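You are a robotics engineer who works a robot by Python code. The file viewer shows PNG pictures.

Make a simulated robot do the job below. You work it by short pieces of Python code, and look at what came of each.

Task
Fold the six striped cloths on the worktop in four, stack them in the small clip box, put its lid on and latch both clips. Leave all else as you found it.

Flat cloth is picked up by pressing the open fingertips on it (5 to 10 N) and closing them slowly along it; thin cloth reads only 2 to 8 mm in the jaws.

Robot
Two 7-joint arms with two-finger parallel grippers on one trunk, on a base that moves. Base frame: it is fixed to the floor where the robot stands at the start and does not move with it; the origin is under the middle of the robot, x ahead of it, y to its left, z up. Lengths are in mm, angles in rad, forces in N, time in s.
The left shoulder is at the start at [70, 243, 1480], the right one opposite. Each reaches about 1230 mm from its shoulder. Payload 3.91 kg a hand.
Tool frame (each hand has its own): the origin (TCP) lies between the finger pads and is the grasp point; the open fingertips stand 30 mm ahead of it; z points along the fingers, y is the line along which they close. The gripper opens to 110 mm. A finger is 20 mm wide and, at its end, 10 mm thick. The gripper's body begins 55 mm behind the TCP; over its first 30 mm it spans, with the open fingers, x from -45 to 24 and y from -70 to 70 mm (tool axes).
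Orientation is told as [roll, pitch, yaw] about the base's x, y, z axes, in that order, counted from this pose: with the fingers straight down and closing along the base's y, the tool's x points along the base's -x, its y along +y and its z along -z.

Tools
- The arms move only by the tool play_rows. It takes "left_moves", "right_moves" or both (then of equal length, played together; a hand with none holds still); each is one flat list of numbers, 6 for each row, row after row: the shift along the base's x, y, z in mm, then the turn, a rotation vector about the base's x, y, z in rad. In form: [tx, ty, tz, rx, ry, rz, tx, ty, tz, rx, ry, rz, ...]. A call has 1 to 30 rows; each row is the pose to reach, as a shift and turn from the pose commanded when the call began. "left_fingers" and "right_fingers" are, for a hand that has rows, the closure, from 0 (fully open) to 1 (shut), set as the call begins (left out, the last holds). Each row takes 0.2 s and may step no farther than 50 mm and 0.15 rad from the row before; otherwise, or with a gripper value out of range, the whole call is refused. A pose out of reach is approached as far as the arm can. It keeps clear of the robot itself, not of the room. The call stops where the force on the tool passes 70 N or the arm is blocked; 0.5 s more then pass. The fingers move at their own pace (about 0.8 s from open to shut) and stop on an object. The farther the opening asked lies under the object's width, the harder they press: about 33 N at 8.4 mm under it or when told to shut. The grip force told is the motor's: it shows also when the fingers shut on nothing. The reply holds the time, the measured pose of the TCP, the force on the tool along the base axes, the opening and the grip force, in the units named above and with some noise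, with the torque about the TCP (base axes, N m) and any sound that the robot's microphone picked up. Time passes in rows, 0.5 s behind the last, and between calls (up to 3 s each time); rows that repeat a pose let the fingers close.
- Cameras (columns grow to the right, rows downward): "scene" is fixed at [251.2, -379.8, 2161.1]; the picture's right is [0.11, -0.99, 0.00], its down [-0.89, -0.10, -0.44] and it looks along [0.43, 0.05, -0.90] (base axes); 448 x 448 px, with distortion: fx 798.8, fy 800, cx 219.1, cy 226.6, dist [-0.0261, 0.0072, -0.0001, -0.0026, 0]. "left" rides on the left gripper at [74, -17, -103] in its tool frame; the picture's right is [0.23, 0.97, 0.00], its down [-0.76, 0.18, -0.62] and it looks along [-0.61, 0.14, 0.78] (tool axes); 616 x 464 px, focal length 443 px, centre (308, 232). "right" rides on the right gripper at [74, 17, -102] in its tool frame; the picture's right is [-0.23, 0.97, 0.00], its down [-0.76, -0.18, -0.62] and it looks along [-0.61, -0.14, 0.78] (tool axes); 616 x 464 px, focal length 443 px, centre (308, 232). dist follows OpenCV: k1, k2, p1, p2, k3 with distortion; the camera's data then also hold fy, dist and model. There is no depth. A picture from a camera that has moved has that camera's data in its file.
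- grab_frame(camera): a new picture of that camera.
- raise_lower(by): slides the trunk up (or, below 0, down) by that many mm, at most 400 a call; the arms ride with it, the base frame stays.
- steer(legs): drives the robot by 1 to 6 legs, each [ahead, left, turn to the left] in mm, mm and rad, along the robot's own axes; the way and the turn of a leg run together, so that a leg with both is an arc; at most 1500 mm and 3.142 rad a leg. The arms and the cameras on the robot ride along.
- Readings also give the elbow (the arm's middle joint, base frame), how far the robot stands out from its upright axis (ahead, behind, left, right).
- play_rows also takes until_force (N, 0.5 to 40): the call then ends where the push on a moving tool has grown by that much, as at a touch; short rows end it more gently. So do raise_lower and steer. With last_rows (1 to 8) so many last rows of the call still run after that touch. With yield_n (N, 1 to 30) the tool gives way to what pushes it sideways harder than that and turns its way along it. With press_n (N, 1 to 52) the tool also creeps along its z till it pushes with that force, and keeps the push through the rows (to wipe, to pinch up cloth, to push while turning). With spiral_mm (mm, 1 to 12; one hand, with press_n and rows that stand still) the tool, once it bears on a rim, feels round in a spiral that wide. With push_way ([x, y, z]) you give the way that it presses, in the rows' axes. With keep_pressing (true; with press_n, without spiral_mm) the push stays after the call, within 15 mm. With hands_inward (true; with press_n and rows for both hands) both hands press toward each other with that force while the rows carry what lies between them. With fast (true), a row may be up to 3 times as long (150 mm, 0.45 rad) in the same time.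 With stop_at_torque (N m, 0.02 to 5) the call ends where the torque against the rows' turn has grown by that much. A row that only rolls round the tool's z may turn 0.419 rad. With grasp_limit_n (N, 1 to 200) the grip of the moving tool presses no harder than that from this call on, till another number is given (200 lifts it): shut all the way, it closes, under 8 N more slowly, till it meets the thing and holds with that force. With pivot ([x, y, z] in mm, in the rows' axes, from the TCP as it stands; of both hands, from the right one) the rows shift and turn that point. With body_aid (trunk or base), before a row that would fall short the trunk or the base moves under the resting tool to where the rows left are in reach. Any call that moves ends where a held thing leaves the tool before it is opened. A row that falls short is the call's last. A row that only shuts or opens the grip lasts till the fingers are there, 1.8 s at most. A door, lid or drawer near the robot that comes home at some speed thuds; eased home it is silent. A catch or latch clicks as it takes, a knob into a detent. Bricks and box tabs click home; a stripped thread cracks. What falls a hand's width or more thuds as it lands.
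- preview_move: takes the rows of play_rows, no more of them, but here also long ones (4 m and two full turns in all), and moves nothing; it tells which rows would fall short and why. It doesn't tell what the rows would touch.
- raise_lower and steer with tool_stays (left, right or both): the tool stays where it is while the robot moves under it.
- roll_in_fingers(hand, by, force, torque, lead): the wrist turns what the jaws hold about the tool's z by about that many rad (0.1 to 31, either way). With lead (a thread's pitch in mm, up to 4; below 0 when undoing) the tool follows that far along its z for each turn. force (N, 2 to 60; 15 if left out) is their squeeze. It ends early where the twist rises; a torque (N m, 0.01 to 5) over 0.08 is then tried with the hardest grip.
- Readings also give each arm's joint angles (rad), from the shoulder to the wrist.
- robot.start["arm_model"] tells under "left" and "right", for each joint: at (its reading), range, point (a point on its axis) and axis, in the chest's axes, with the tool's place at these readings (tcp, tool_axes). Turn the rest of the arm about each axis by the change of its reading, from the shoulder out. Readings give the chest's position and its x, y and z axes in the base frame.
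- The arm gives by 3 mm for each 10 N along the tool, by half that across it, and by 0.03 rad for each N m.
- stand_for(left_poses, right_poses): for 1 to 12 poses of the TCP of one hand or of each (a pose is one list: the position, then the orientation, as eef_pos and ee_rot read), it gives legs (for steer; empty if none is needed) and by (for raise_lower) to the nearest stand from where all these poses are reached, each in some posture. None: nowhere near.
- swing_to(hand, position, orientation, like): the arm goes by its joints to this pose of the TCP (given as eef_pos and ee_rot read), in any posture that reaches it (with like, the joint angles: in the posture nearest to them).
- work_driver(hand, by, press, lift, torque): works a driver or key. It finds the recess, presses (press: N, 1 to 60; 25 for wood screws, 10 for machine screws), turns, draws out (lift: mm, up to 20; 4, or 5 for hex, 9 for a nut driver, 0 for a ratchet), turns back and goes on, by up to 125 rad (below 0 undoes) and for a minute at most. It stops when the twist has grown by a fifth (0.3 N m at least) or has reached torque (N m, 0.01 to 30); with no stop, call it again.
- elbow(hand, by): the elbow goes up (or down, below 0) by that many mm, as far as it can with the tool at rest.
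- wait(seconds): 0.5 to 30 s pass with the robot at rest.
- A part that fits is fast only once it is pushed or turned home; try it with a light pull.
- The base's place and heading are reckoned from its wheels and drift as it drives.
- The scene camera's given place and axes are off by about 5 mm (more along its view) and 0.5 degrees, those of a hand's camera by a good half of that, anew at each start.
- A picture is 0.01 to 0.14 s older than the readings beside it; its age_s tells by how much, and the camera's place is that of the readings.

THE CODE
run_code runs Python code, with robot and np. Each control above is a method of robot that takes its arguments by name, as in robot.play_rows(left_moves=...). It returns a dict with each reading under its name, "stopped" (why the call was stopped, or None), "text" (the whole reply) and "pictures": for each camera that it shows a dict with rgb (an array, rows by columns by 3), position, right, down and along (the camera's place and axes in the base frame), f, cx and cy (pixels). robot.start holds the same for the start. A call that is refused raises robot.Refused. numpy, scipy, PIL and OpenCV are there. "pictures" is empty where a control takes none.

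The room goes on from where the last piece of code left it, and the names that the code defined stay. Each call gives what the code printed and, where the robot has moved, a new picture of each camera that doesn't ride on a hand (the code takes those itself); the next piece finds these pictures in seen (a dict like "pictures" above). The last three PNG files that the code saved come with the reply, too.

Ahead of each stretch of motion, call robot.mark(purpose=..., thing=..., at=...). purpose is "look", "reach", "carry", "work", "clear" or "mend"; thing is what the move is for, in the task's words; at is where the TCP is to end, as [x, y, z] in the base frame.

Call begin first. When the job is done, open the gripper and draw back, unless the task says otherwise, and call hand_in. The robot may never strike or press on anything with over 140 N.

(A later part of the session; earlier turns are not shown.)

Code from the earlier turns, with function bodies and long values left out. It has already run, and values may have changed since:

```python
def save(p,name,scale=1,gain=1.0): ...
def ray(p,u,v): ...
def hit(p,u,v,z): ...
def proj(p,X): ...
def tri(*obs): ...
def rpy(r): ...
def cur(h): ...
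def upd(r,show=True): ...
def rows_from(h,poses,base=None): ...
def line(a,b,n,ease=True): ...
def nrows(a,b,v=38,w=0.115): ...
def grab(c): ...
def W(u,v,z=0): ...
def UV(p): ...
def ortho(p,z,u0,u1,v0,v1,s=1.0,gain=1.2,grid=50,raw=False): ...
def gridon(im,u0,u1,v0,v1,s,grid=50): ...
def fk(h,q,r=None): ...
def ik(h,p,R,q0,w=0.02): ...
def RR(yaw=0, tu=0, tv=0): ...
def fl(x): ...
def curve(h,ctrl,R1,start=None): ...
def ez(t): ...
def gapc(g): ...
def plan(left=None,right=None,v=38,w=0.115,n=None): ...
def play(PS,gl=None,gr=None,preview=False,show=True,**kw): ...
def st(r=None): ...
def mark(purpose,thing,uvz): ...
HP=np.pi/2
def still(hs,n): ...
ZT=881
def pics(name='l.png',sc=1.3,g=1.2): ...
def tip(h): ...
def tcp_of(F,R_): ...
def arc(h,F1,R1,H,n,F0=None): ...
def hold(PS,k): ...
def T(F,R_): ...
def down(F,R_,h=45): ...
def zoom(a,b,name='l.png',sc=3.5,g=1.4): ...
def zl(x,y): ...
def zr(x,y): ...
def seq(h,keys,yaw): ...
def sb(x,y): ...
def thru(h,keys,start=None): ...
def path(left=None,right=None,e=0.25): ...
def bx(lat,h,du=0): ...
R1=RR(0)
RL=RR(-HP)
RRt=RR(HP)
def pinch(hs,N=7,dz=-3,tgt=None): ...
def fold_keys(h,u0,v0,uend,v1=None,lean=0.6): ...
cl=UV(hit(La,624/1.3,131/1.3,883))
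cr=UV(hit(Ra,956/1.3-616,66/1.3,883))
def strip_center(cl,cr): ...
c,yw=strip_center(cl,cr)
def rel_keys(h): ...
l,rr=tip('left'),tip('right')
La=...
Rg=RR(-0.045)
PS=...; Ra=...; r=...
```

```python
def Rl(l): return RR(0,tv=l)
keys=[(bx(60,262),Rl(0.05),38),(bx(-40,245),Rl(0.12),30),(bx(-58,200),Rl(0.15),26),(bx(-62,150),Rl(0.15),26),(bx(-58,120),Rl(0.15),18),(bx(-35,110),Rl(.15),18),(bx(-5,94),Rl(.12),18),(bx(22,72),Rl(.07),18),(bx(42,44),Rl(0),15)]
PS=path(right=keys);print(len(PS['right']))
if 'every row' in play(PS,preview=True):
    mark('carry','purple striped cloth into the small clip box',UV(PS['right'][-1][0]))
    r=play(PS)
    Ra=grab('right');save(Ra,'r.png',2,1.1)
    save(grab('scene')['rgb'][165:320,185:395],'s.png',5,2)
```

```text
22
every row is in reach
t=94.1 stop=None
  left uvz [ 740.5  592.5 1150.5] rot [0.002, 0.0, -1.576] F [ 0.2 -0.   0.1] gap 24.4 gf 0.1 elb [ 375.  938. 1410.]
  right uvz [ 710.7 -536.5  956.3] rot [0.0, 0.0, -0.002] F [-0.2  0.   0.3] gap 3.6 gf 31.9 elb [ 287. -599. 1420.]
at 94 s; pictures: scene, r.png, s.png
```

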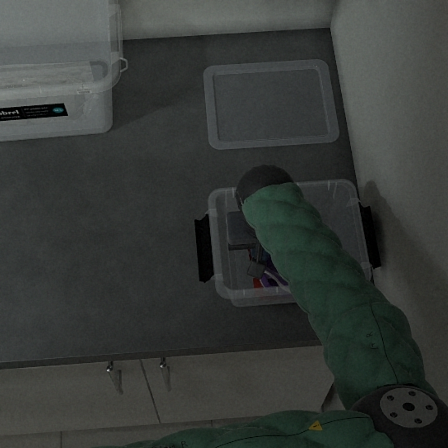

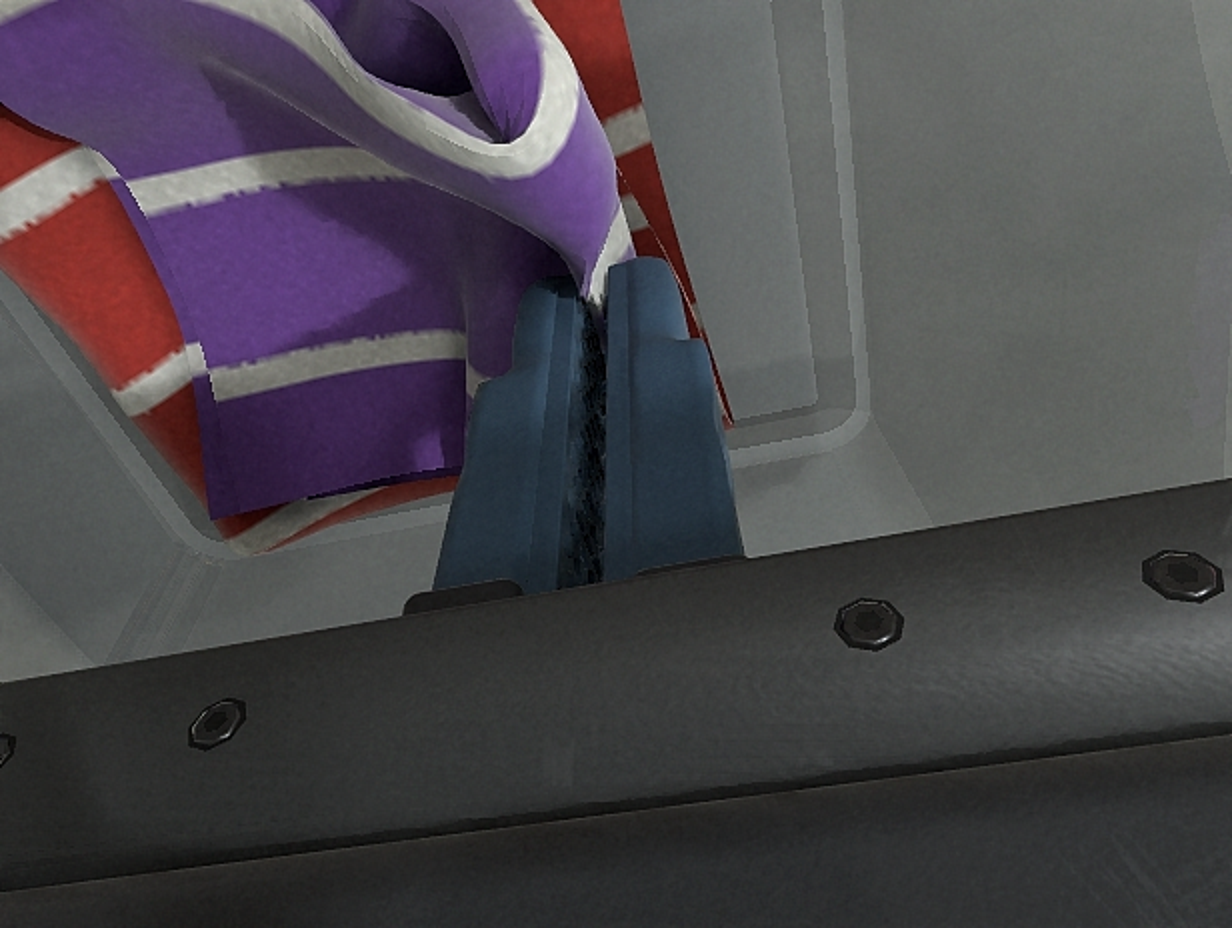

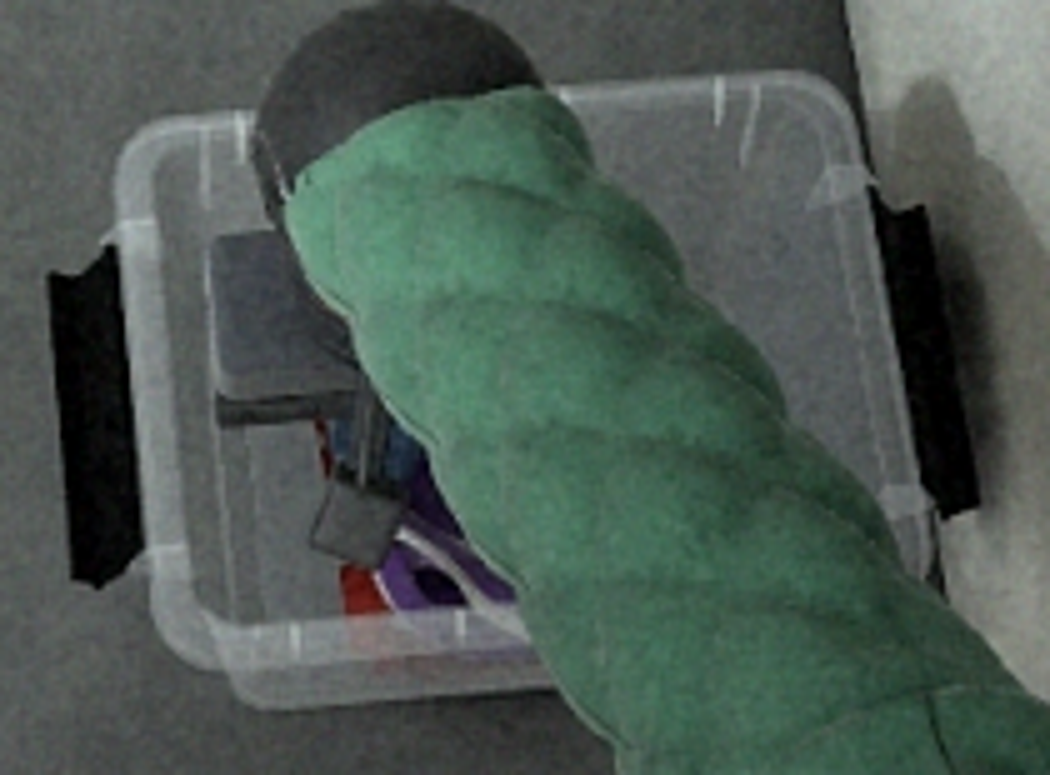

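```python
save(ortho(Ra,897,600,860,-720,-420,3.5,1.2,grid=20),'a.png')
print(UV(Ra['position']))
```

```text
[ 637.2 -518.  1059.7]
at 94 s; pictures: a.png
```

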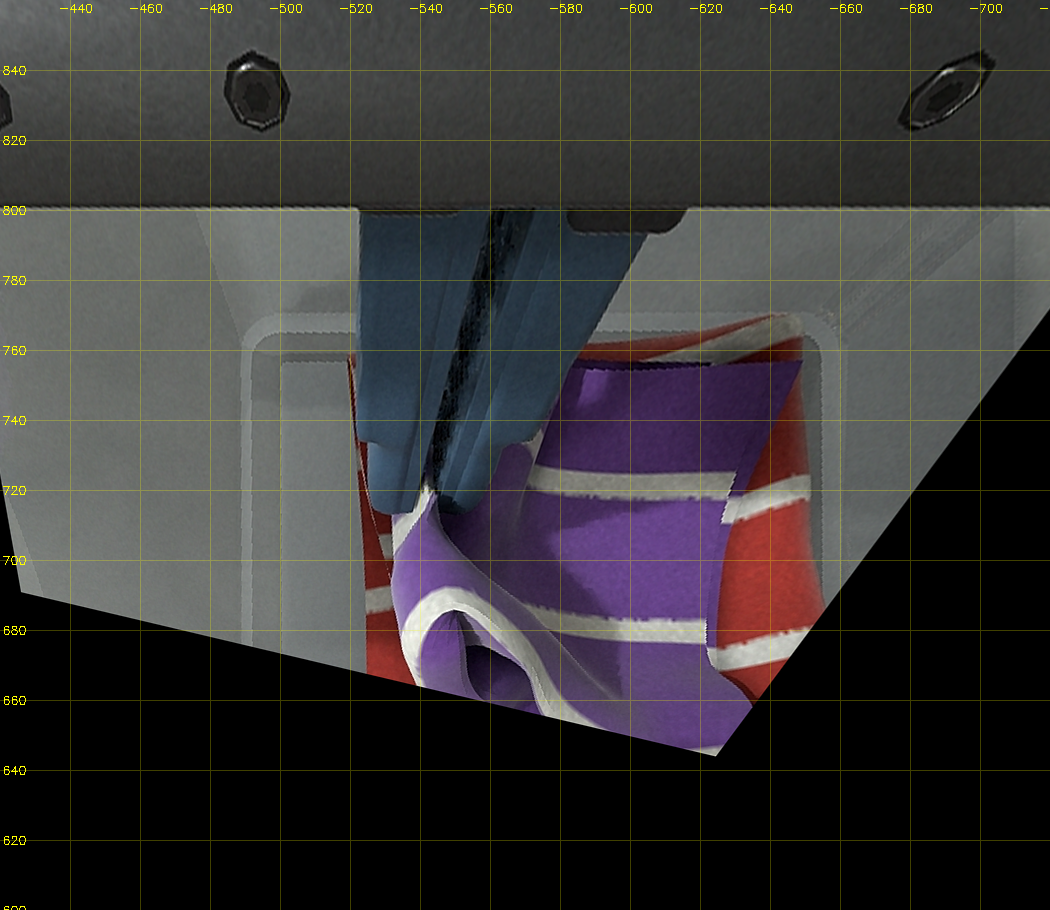

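```python
PS=path(right=[(bx(52,40),R1,8)]);r=play(PS,show=False)
PS=hold(path(right=[(bx(56,62),R1,15),(bx(45,130,-20),R1,35),(bx(20,180,-50),R1,35)]),2)
mark('clear','purple striped cloth',UV(PS['right'][-1][0]))
r=play(PS,gr=60)
Ra=grab('right');save(Ra,'r.png',2,1.1)
save(ortho(Ra,897,600,860,-720,-420,3,1.1,grid=20),'a.png')
```

```text
t=97.5 stop=None
  left uvz [ 740.1  592.8 1150.7] rot [0.002, 0.0, -1.574] F [0.2 0.2 0.1] gap 24.4 gf 0.1 elb [ 375.  938. 1408.]
  right uvz [ 660.9 -558.7 1093.4] rot [0.004, 0.002, -0.004] F [-0.3  0.1  0.1] gap 60.2 gf 0.1 elb [ 215. -605. 1522.]
at 98 s; pictures: scene, r.png, a.png
```

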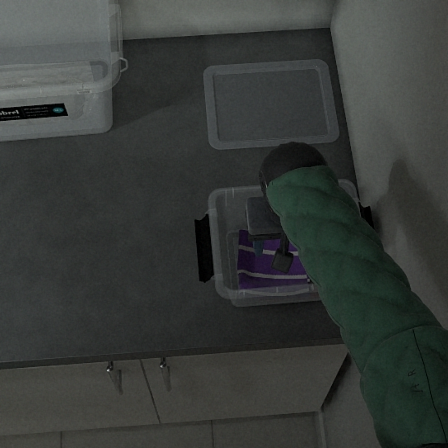

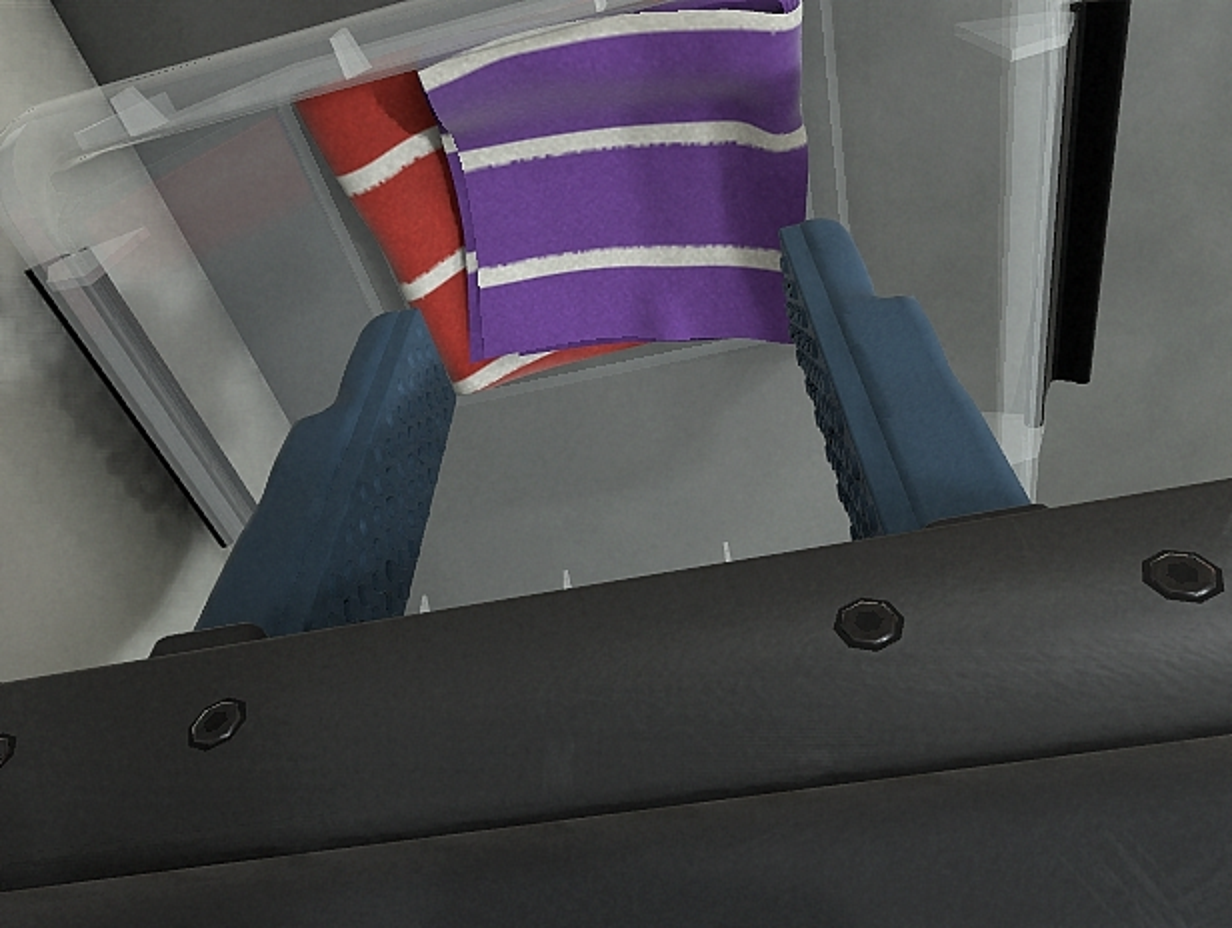

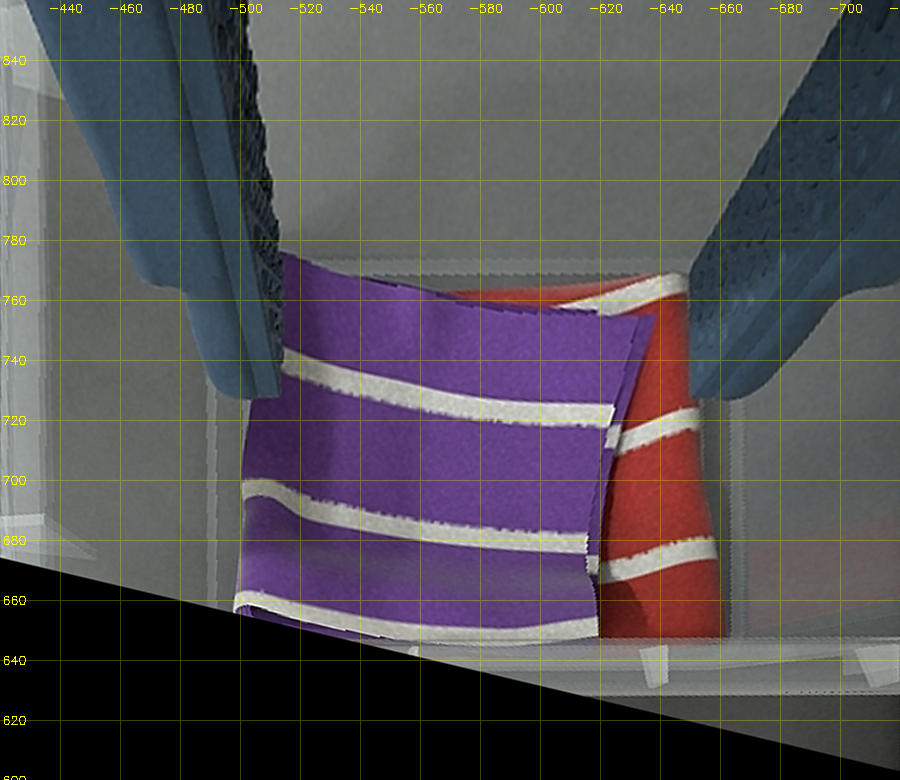

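```python
Sx=grab('scene');save(Sx['rgb'][215:315,215:345],'s.png',9,2.5)
save(Ra['rgb'][0:200,190:430],'r.png',5,1.3)
```

```text
at 98 s; pictures: s.png, r.png
```

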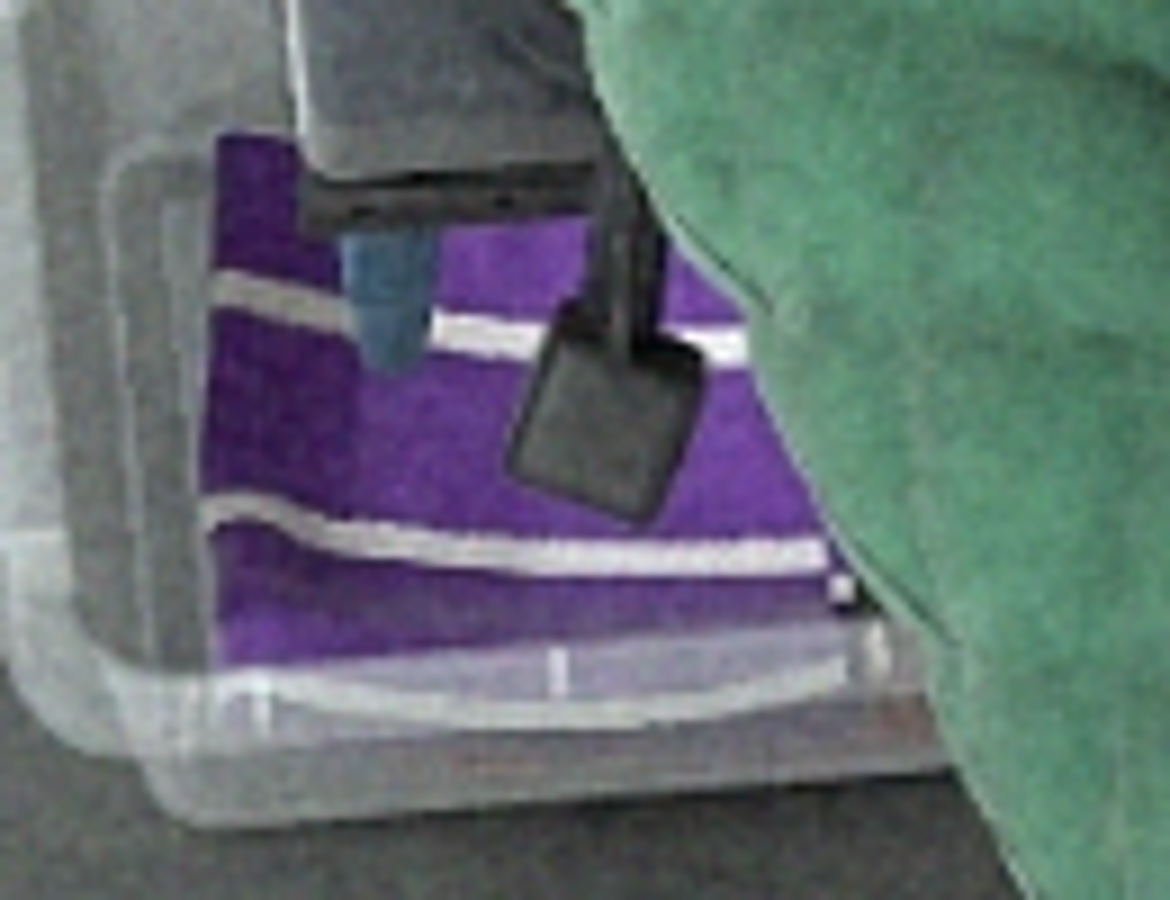

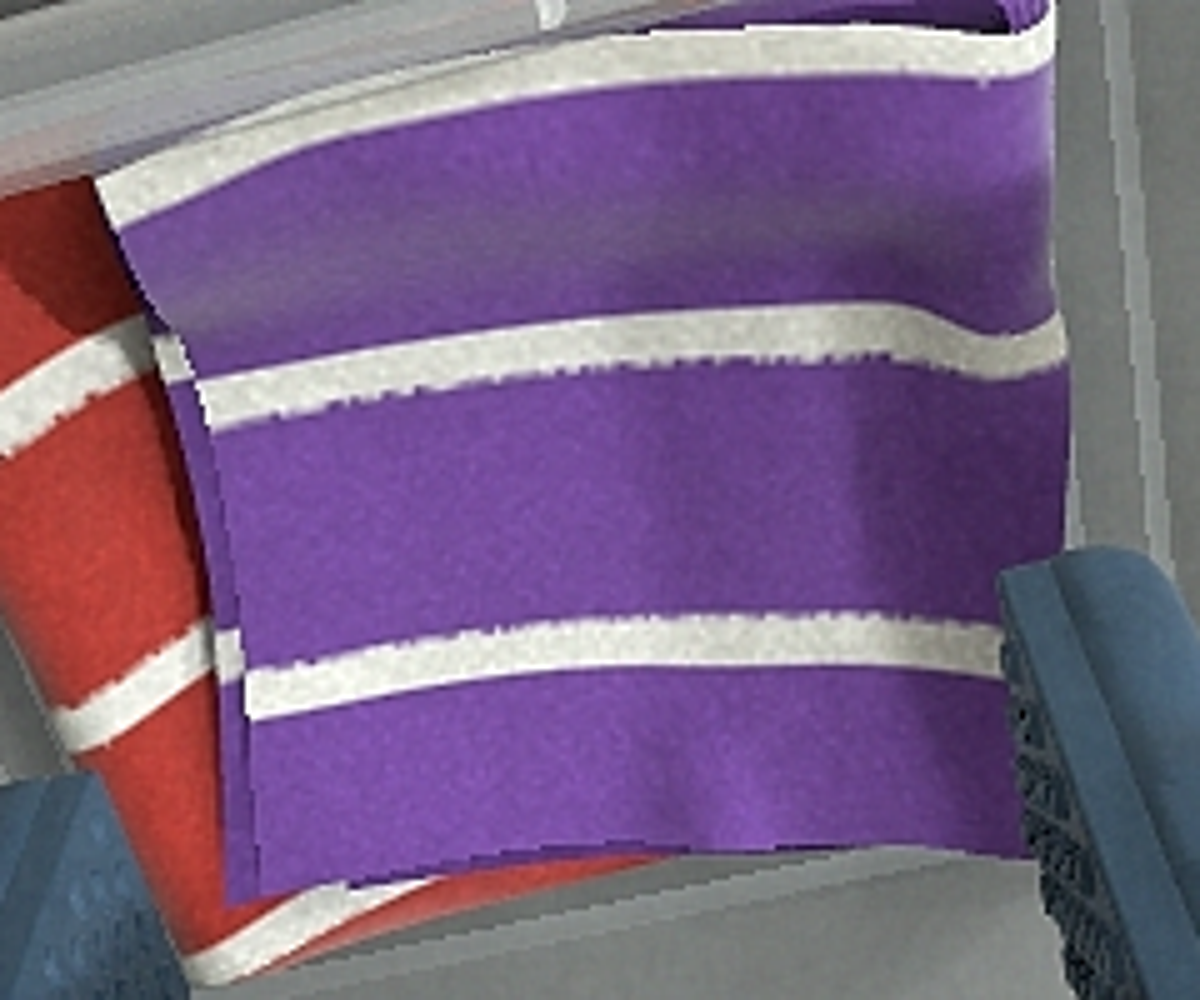

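```python
def SC(p):
    q=dict(p);q['position']=p['position']+W(-5,-9,0);return q
Sc=SC(Sx)
def s9(x,y):return (Sc,215+(x+.5)/9-.5,215+(y+.5)/9-.5)
def r5(x,y):return (Ra,190+(x+.5)/5-.5,(y+.5)/5-.5)
for a,b in [((845,665),(107,203)),((826,553),(205,403)),((205,520),(1062,335)),((218,690),(1050,35))]:
    X,e=tri(s9(*a),r5(*b));print(UV(X),e)
```

```text
[ 645.6 -611.8  927.2] [1.1, 1.1]
[ 678.7 -615.2  899.9] [1.2, 1.2]
[ 699.3 -499.8  889.7] [0.1, 0.1]
[ 658.8 -498.9  903.2] [0.7, 0.7]
at 98 s; pictures: none, as the robot has not moved
```

```python
Rp=RR(0,tu=0.12)
mark('work','purple striped cloth, pat the crease flat',T((656,-578,897),Rp))
r=play(path(right=[((658,-576,985),Rp,30),((656,-578,935),Rp,22),((657,-578,905),Rp,12)]),gr=55,show=False)
r=play(path(right=[((658,-578,888),Rp,5)]),until_force=3);print(tip('right'))
Ra=grab('right');save(Ra,'r.png',1.5,1.1)
```

```text
t=101.0 stop=stopped in row 4 (right hand): the force on the tool changed by as much as was asked; the commanded pose now lies on the row's line, as far along as the tool got
  left uvz [ 740.9  592.2 1150.4] rot [0.0, 0.0, -1.576] F [ 0.3 -0.3  0. ] gap 24.4 gf 0.0 elb [ 375.  938. 1408.]
  right uvz [ 661.9 -578.9  922.7] rot [0.004, 0.122, 0.0] F [-0.7  0.4  3.2] gap 55.2 gf 0.1 elb [ 281. -600. 1419.]
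[ 658.3 -578.8  892.9]
at 101 s; pictures: scene, r.png
```

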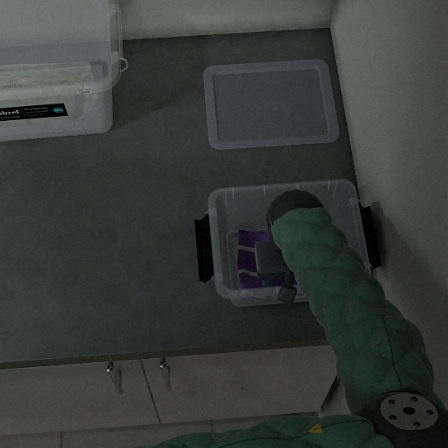

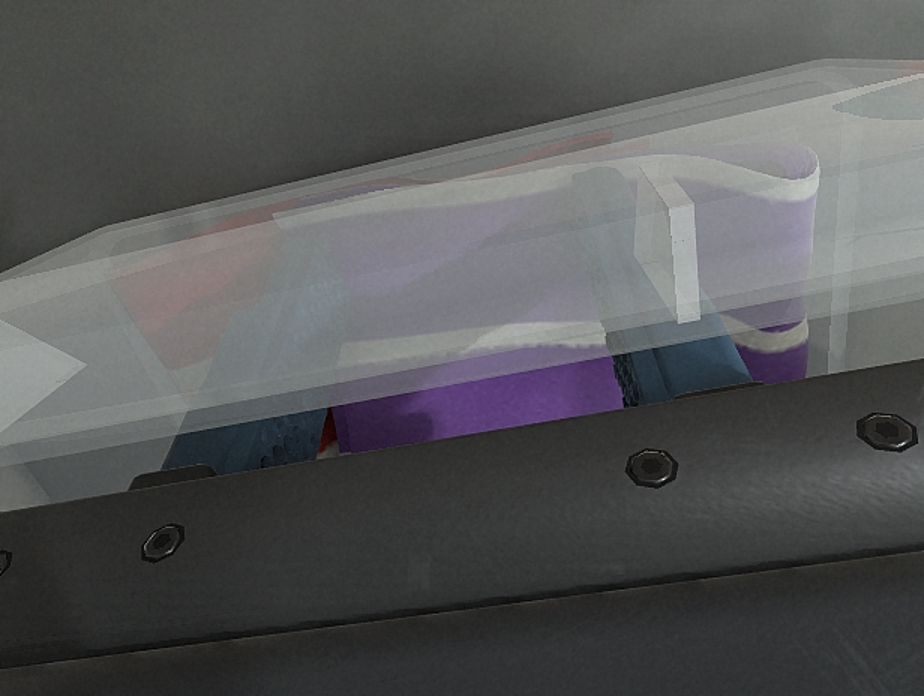

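```python
mark('clear','purple striped cloth',(660,-540,1100))
r=play(path(right=[((660,-578,960),Rp,25),((655,-572,1030),RR(0.05,tu=0.05),32),((655,-545,1075),RR(0.15),32)]),show=False)
Ra=grab('right');save(ortho(Ra,897,600,860,-720,-420,3,1.1,grid=20),'b.png')
PS=plan(left=down((744.5,559,889),RL,120),right=([(680,-100,1180),(737,349,1130),T((737,349,889),RRt)],RRt),v=39)
print(len(PS['left']))
if 'every row' in play(PS,preview=True):
    mark('reach','teal striped cloth, ends of the middle line',UV(PS['right'][-1][0]))
    r=play(PS,gl=32,gr=32)
    La,Ra=grab('left'),grab('right')
    save(grab('scene')['rgb'][165:320,185:395],'s.png',5,2)
    save(np.hstack([ortho(La,ZT,640,840,480,640,4,grid=20),ortho(Ra,ZT,640,840,270,430,4,1.0,grid=20)]),'a.png')
```

```text
26
every row is in reach
t=109.2 stop=None
  left uvz [744.7 560.5 918.5] rot [0.0, -0.002, -1.576] F [ 0.1 -0.3  0.1] gap 32.2 gf 0.1 elb [ 422.  896. 1306.]
  right uvz [736.7 348.5 918.3] rot [0.0, 0.0, 1.571] F [-0.2  0.2  0.1] gap 31.8 gf 0.0 elb [ 644. -148. 1145.]
at 109 s; pictures: scene, b.png, s.png, a.png
```

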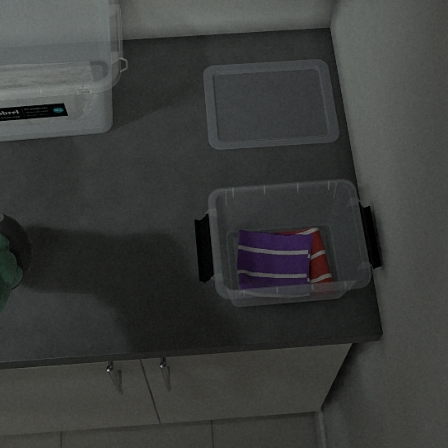

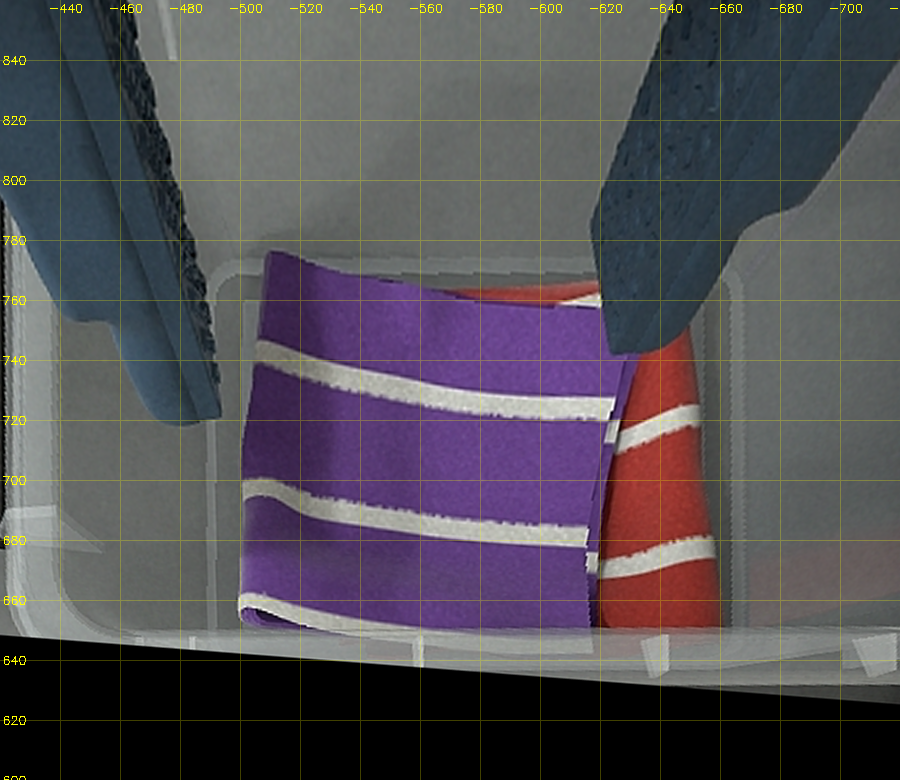

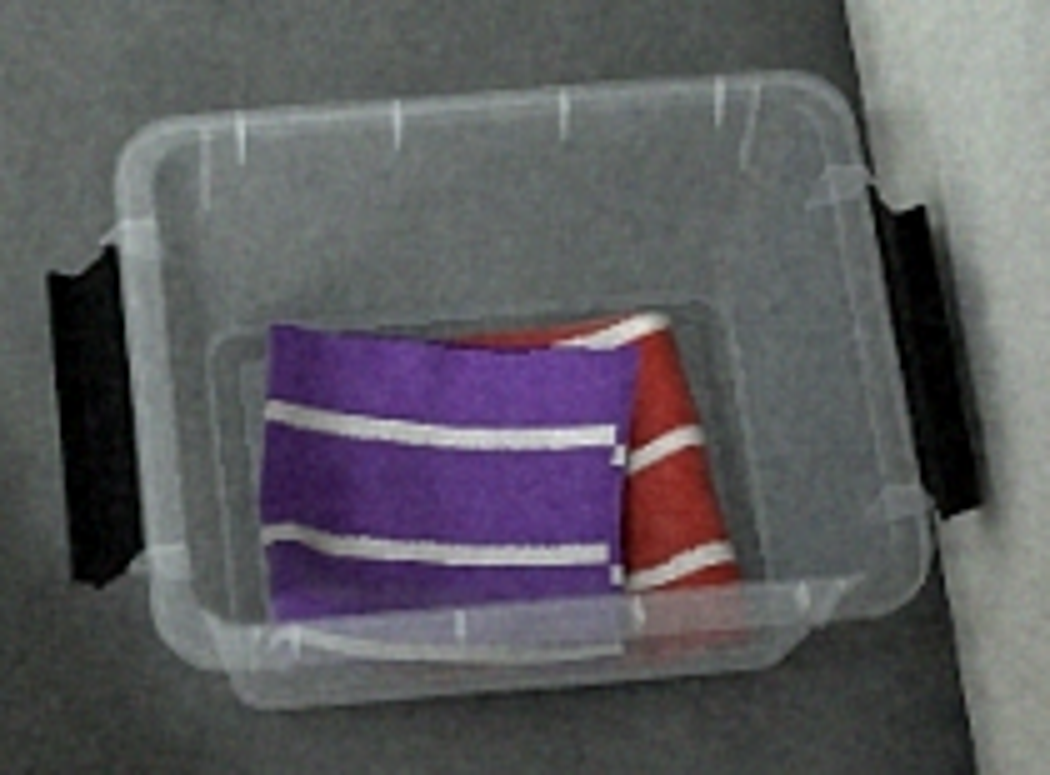

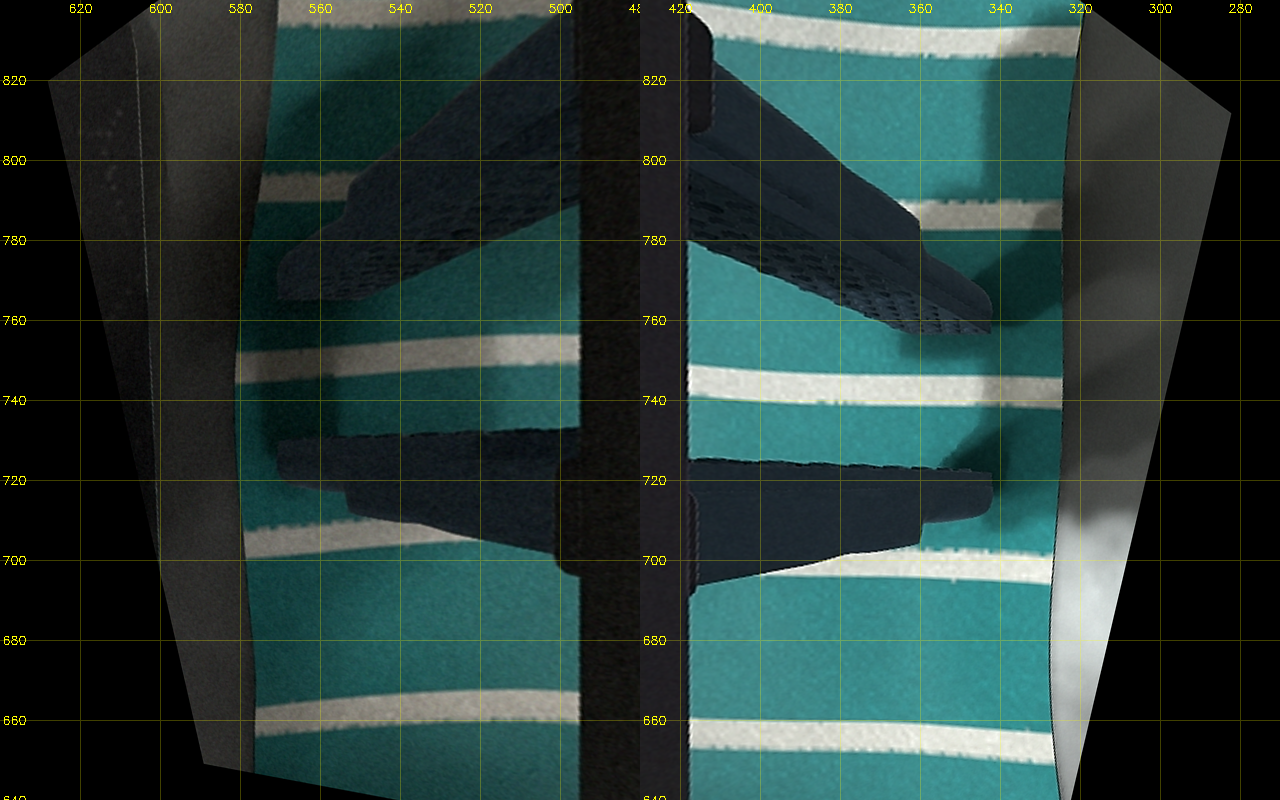

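```python
mark('work','teal striped cloth, pinch the middle line',(738,349,911))
r=pinch(('left','right'),tgt={'left':(745,560,915.5),'right':(738,349,915.5)})
def fold_keys(h,u0,v0,uend,v1=None,lean=0.85):
    yaw=-HP if h=='left' else HP
    v1=v0 if v1 is None else v1
    K=[(u0+4,v0,45,0,22),((u0+uend+148)/2,(v0+v1)/2,100,0,26),(uend+148,v1,127,0,22),(uend+118,v1,108,-.1,18),(uend+83,v1,98,-.3,20),(uend+48,v1,78,-.55,20),(uend+18,v1,48,-.8,20),(uend-3,v1,19,-1,16)]
    return [((u,v,880+hh),RR(yaw,tu=t*lean),s) for u,v,hh,t,s in K]
if min(r['left_finger_gap'],r['right_finger_gap'])>1.7:
    l,rr=tip('left'),tip('right')
    PS=path(left=fold_keys('left',l[0],l[1],662,l[1]-25),right=fold_keys('right',rr[0],rr[1],655,rr[1]-25));print(len(PS['left']))
    if 'every row' in play(PS,preview=True):
        mark('work','teal striped cloth, first fold',UV(PS['right'][-1][0]))
        r=play(PS)
La,Ra=pics()
```

```text
press [6.7, 8.8]
t=112.2 stop=None
  left uvz [744.8 560.1 911.4] rot [-0.002, 0.0, -1.569] F [-0.3 -0.1  7. ] gap 2.2 gf 32.8 elb [ 423.  894. 1302.]
  right uvz [738.6 349.7 911.6] rot [0.0, 0.0, 1.571] F [-0.3 -0.3  6.7] gap 2.0 gf 27.6 elb [ 642. -146. 1143.]
17
every row is in reach
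t=116.2 stop=None
  left uvz [635.6 535.2 916. ] rot [0.853, -0.002, -1.576] F [ 0.1 -0.2  0. ] gap 2.2 gf 33.3 elb [ 311.  924. 1301.]
  right uvz [629.3 324.7 915.4] rot [-0.847, -0.002, 1.573] F [ 0.3 -0.9  0.3] gap 2.0 gf 27.0 elb [ 627. -152. 1126.]
at 116 s; pictures: scene, l.png
```

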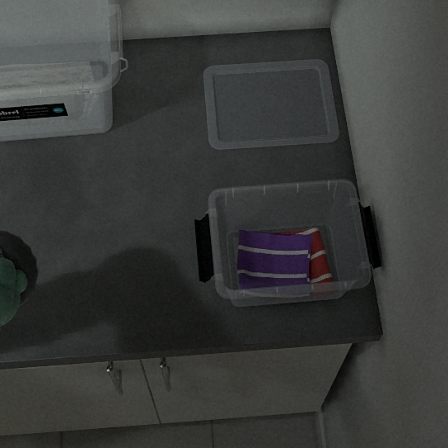

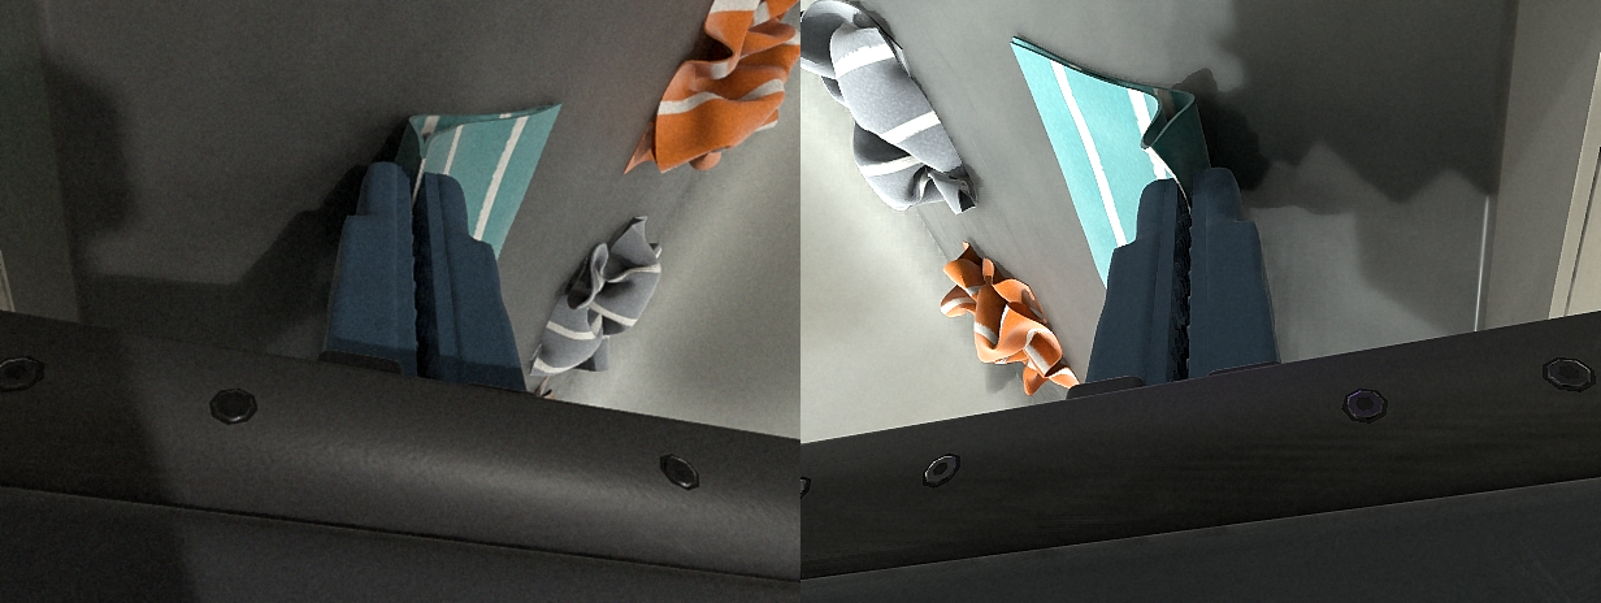

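```python
cl=UV(hit(La,561/1.3,104/1.3,883));cr=UV(hit(Ra,1012/1.3-616,40/1.3,883));print(cl,cr)
c,yw=strip_center(cl,cr);print(c,yw)
def rel_keys(h):
    u,v,z=tip(h);y=-HP if h=='left' else HP
    return [((u-12,v,895),RR(y,tu=-.72),8),((u-28,v,893),RR(y,tu=-.58),12),((u-42,v,905),RR(y,tu=-.45),16)]
l,rr=tip('left'),tip('right')
PS=hold(path(left=rel_keys('left')+[((l[0]-20,l[1]+40,985),RR(-HP,tu=-.2),30),((880,640,1100),RR(-HP),30)],
        right=rel_keys('right')+[((rr[0]-30,rr[1]+5,970),RR(HP-0.45,tu=-.2),30),((c[0]-30,c[1]-25,990),RR(yw+0.45),30),((c[0]-8,c[1],960),RR(yw),25)]),2)
print(len(PS['left']))
if 'every row' in play(PS,preview=True):
    mark('reach','teal striped cloth, middle of the strip',UV(PS['right'][-1][0]))
    r=play(PS,gl=16,gr=16)
    La,Ra=pics();Lo=La
    save(np.hstack([ortho(La,ZT,760,1100,300,660,2),ortho(Ra,883,560,900,250,610,2,1.0)]),'a.png')
```

```text
[767.1 545.7 883. ] [762.  291.5 883. ]
[704.6 419.8] -0.020124036459731116
22
every row is in reach
t=121.4 stop=None
  left uvz [ 880.6  640.2 1130.1] rot [-0.0, 0.003, -1.574] F [ 0.  -0.3  0.1] gap 16.2 gf 0.0 elb [ 450.  903. 1369.]
  right uvz [696.3 419.6 990.5] rot [-0.005, 0.004, -0.023] F [-0.2  0.1  0.2] gap 16.0 gf 0.0 elb [ 619.  -75. 1107.]
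at 121 s; pictures: scene, l.png, a.png
```

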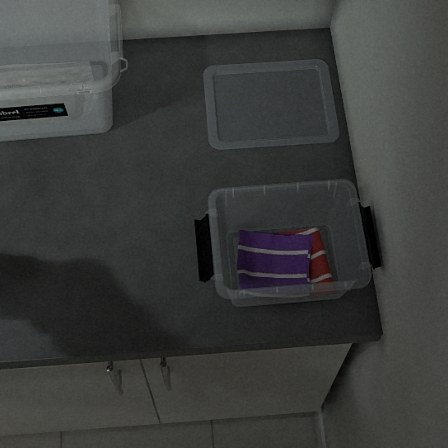

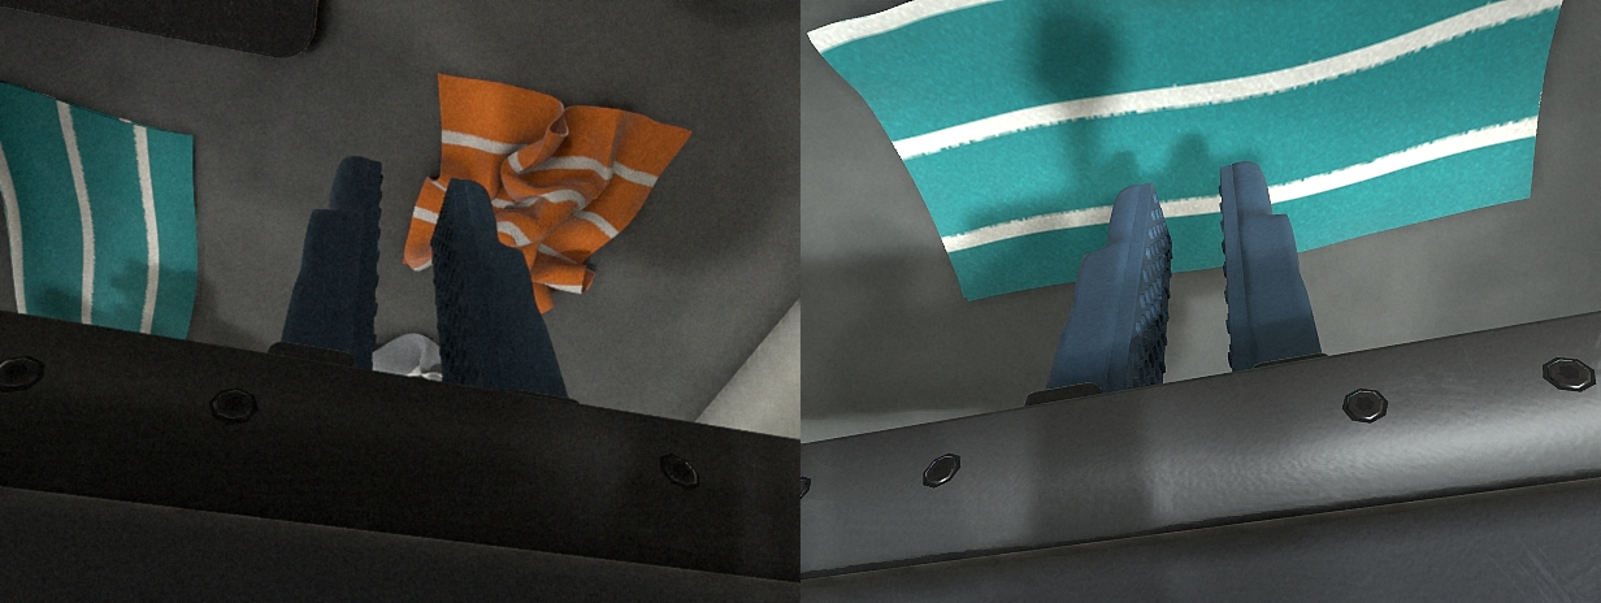

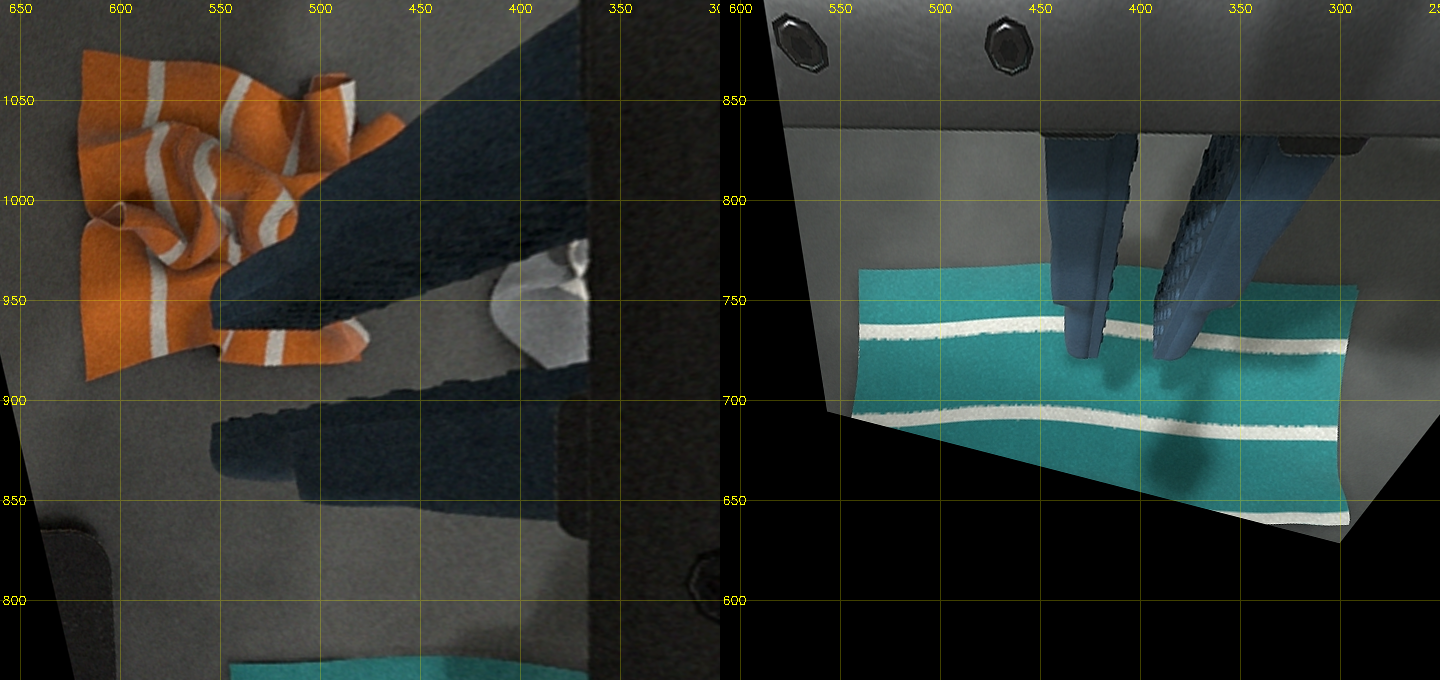

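```python
Rg=RR(-0.035)
mark('work','teal striped cloth, pinch the middle of the strip',(698,422,912))
r=play(plan(right=([T((698,422,890),Rg)],Rg),n=3),gr=40,show=False)
r=pinch(('right',),N=8)
Ra=grab('right');save(Ra,'r.png',1.5,1.0)
if r['right_finger_gap']>3.0:
    PS=plan(right=([(698,422,1110),(698,422,1175),(698,200,1175),(705,-330,1170)],RR(0)),v=38)
    mark('work','teal striped cloth, second fold by lifting its middle',UV(PS['right'][-1][0]))
    r=play(PS)
    Ra=grab('right');save(Ra,'r2.png',1.5,1.0)
    save(grab('scene')['rgb'][160:330,40:240],'s.png',5,1.8)
```

```text
press [8.8]
t=126.4 stop=None
  left uvz [ 880.8  639.9 1130. ] rot [0.0, 0.005, -1.574] F [ 0.1 -0.   0.1] gap 16.2 gf 0.0 elb [ 451.  902. 1369.]
  right uvz [699.1 422.7 912.3] rot [0.002, 0.002, -0.028] F [0.1 0.9 6.1] gap 2.8 gf 32.4 elb [ 599.  -74. 1088.]
at 126 s; pictures: scene, r.png
```

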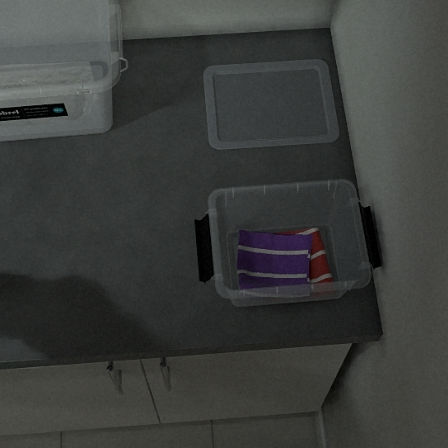

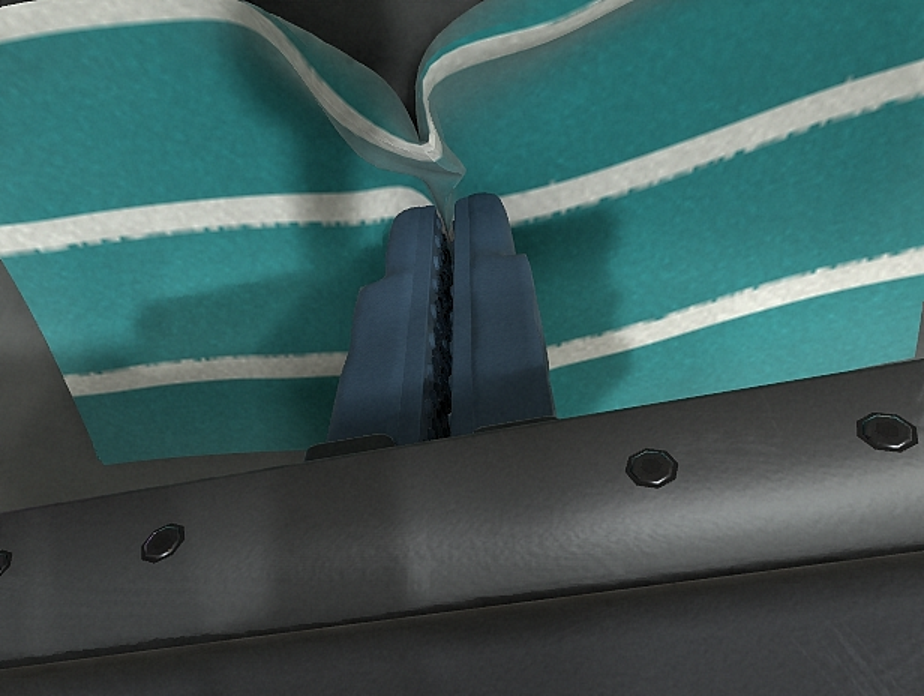

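```python
PS=plan(right=([(698,422,1110),(698,422,1175),(698,200,1175),(705,-330,1170)],RR(0)),v=38)
mark('work','teal striped cloth, second fold by lifting its middle',UV(PS['right'][-1][0]))
r=play(PS)
Ra=grab('right');save(Ra,'r2.png',1.5,1.0)
save(grab('scene')['rgb'][160:330,40:240],'s.png',5,1.8)
```

```text
t=132.5 stop=None
  left uvz [ 880.8  638.1 1130.9] rot [0.0, 0.005, -1.574] F [ 0.2 -0.1  0.3] gap 16.2 gf 0.1 elb [ 450.  903. 1368.]
  right uvz [ 703.9 -330.4 1167. ] rot [-0.002, -0.002, -0.009] F [0.  0.  0.1] gap 2.8 gf 32.9 elb [ 287. -603. 1459.]
at 133 s; pictures: scene, r2.png, s.png
```

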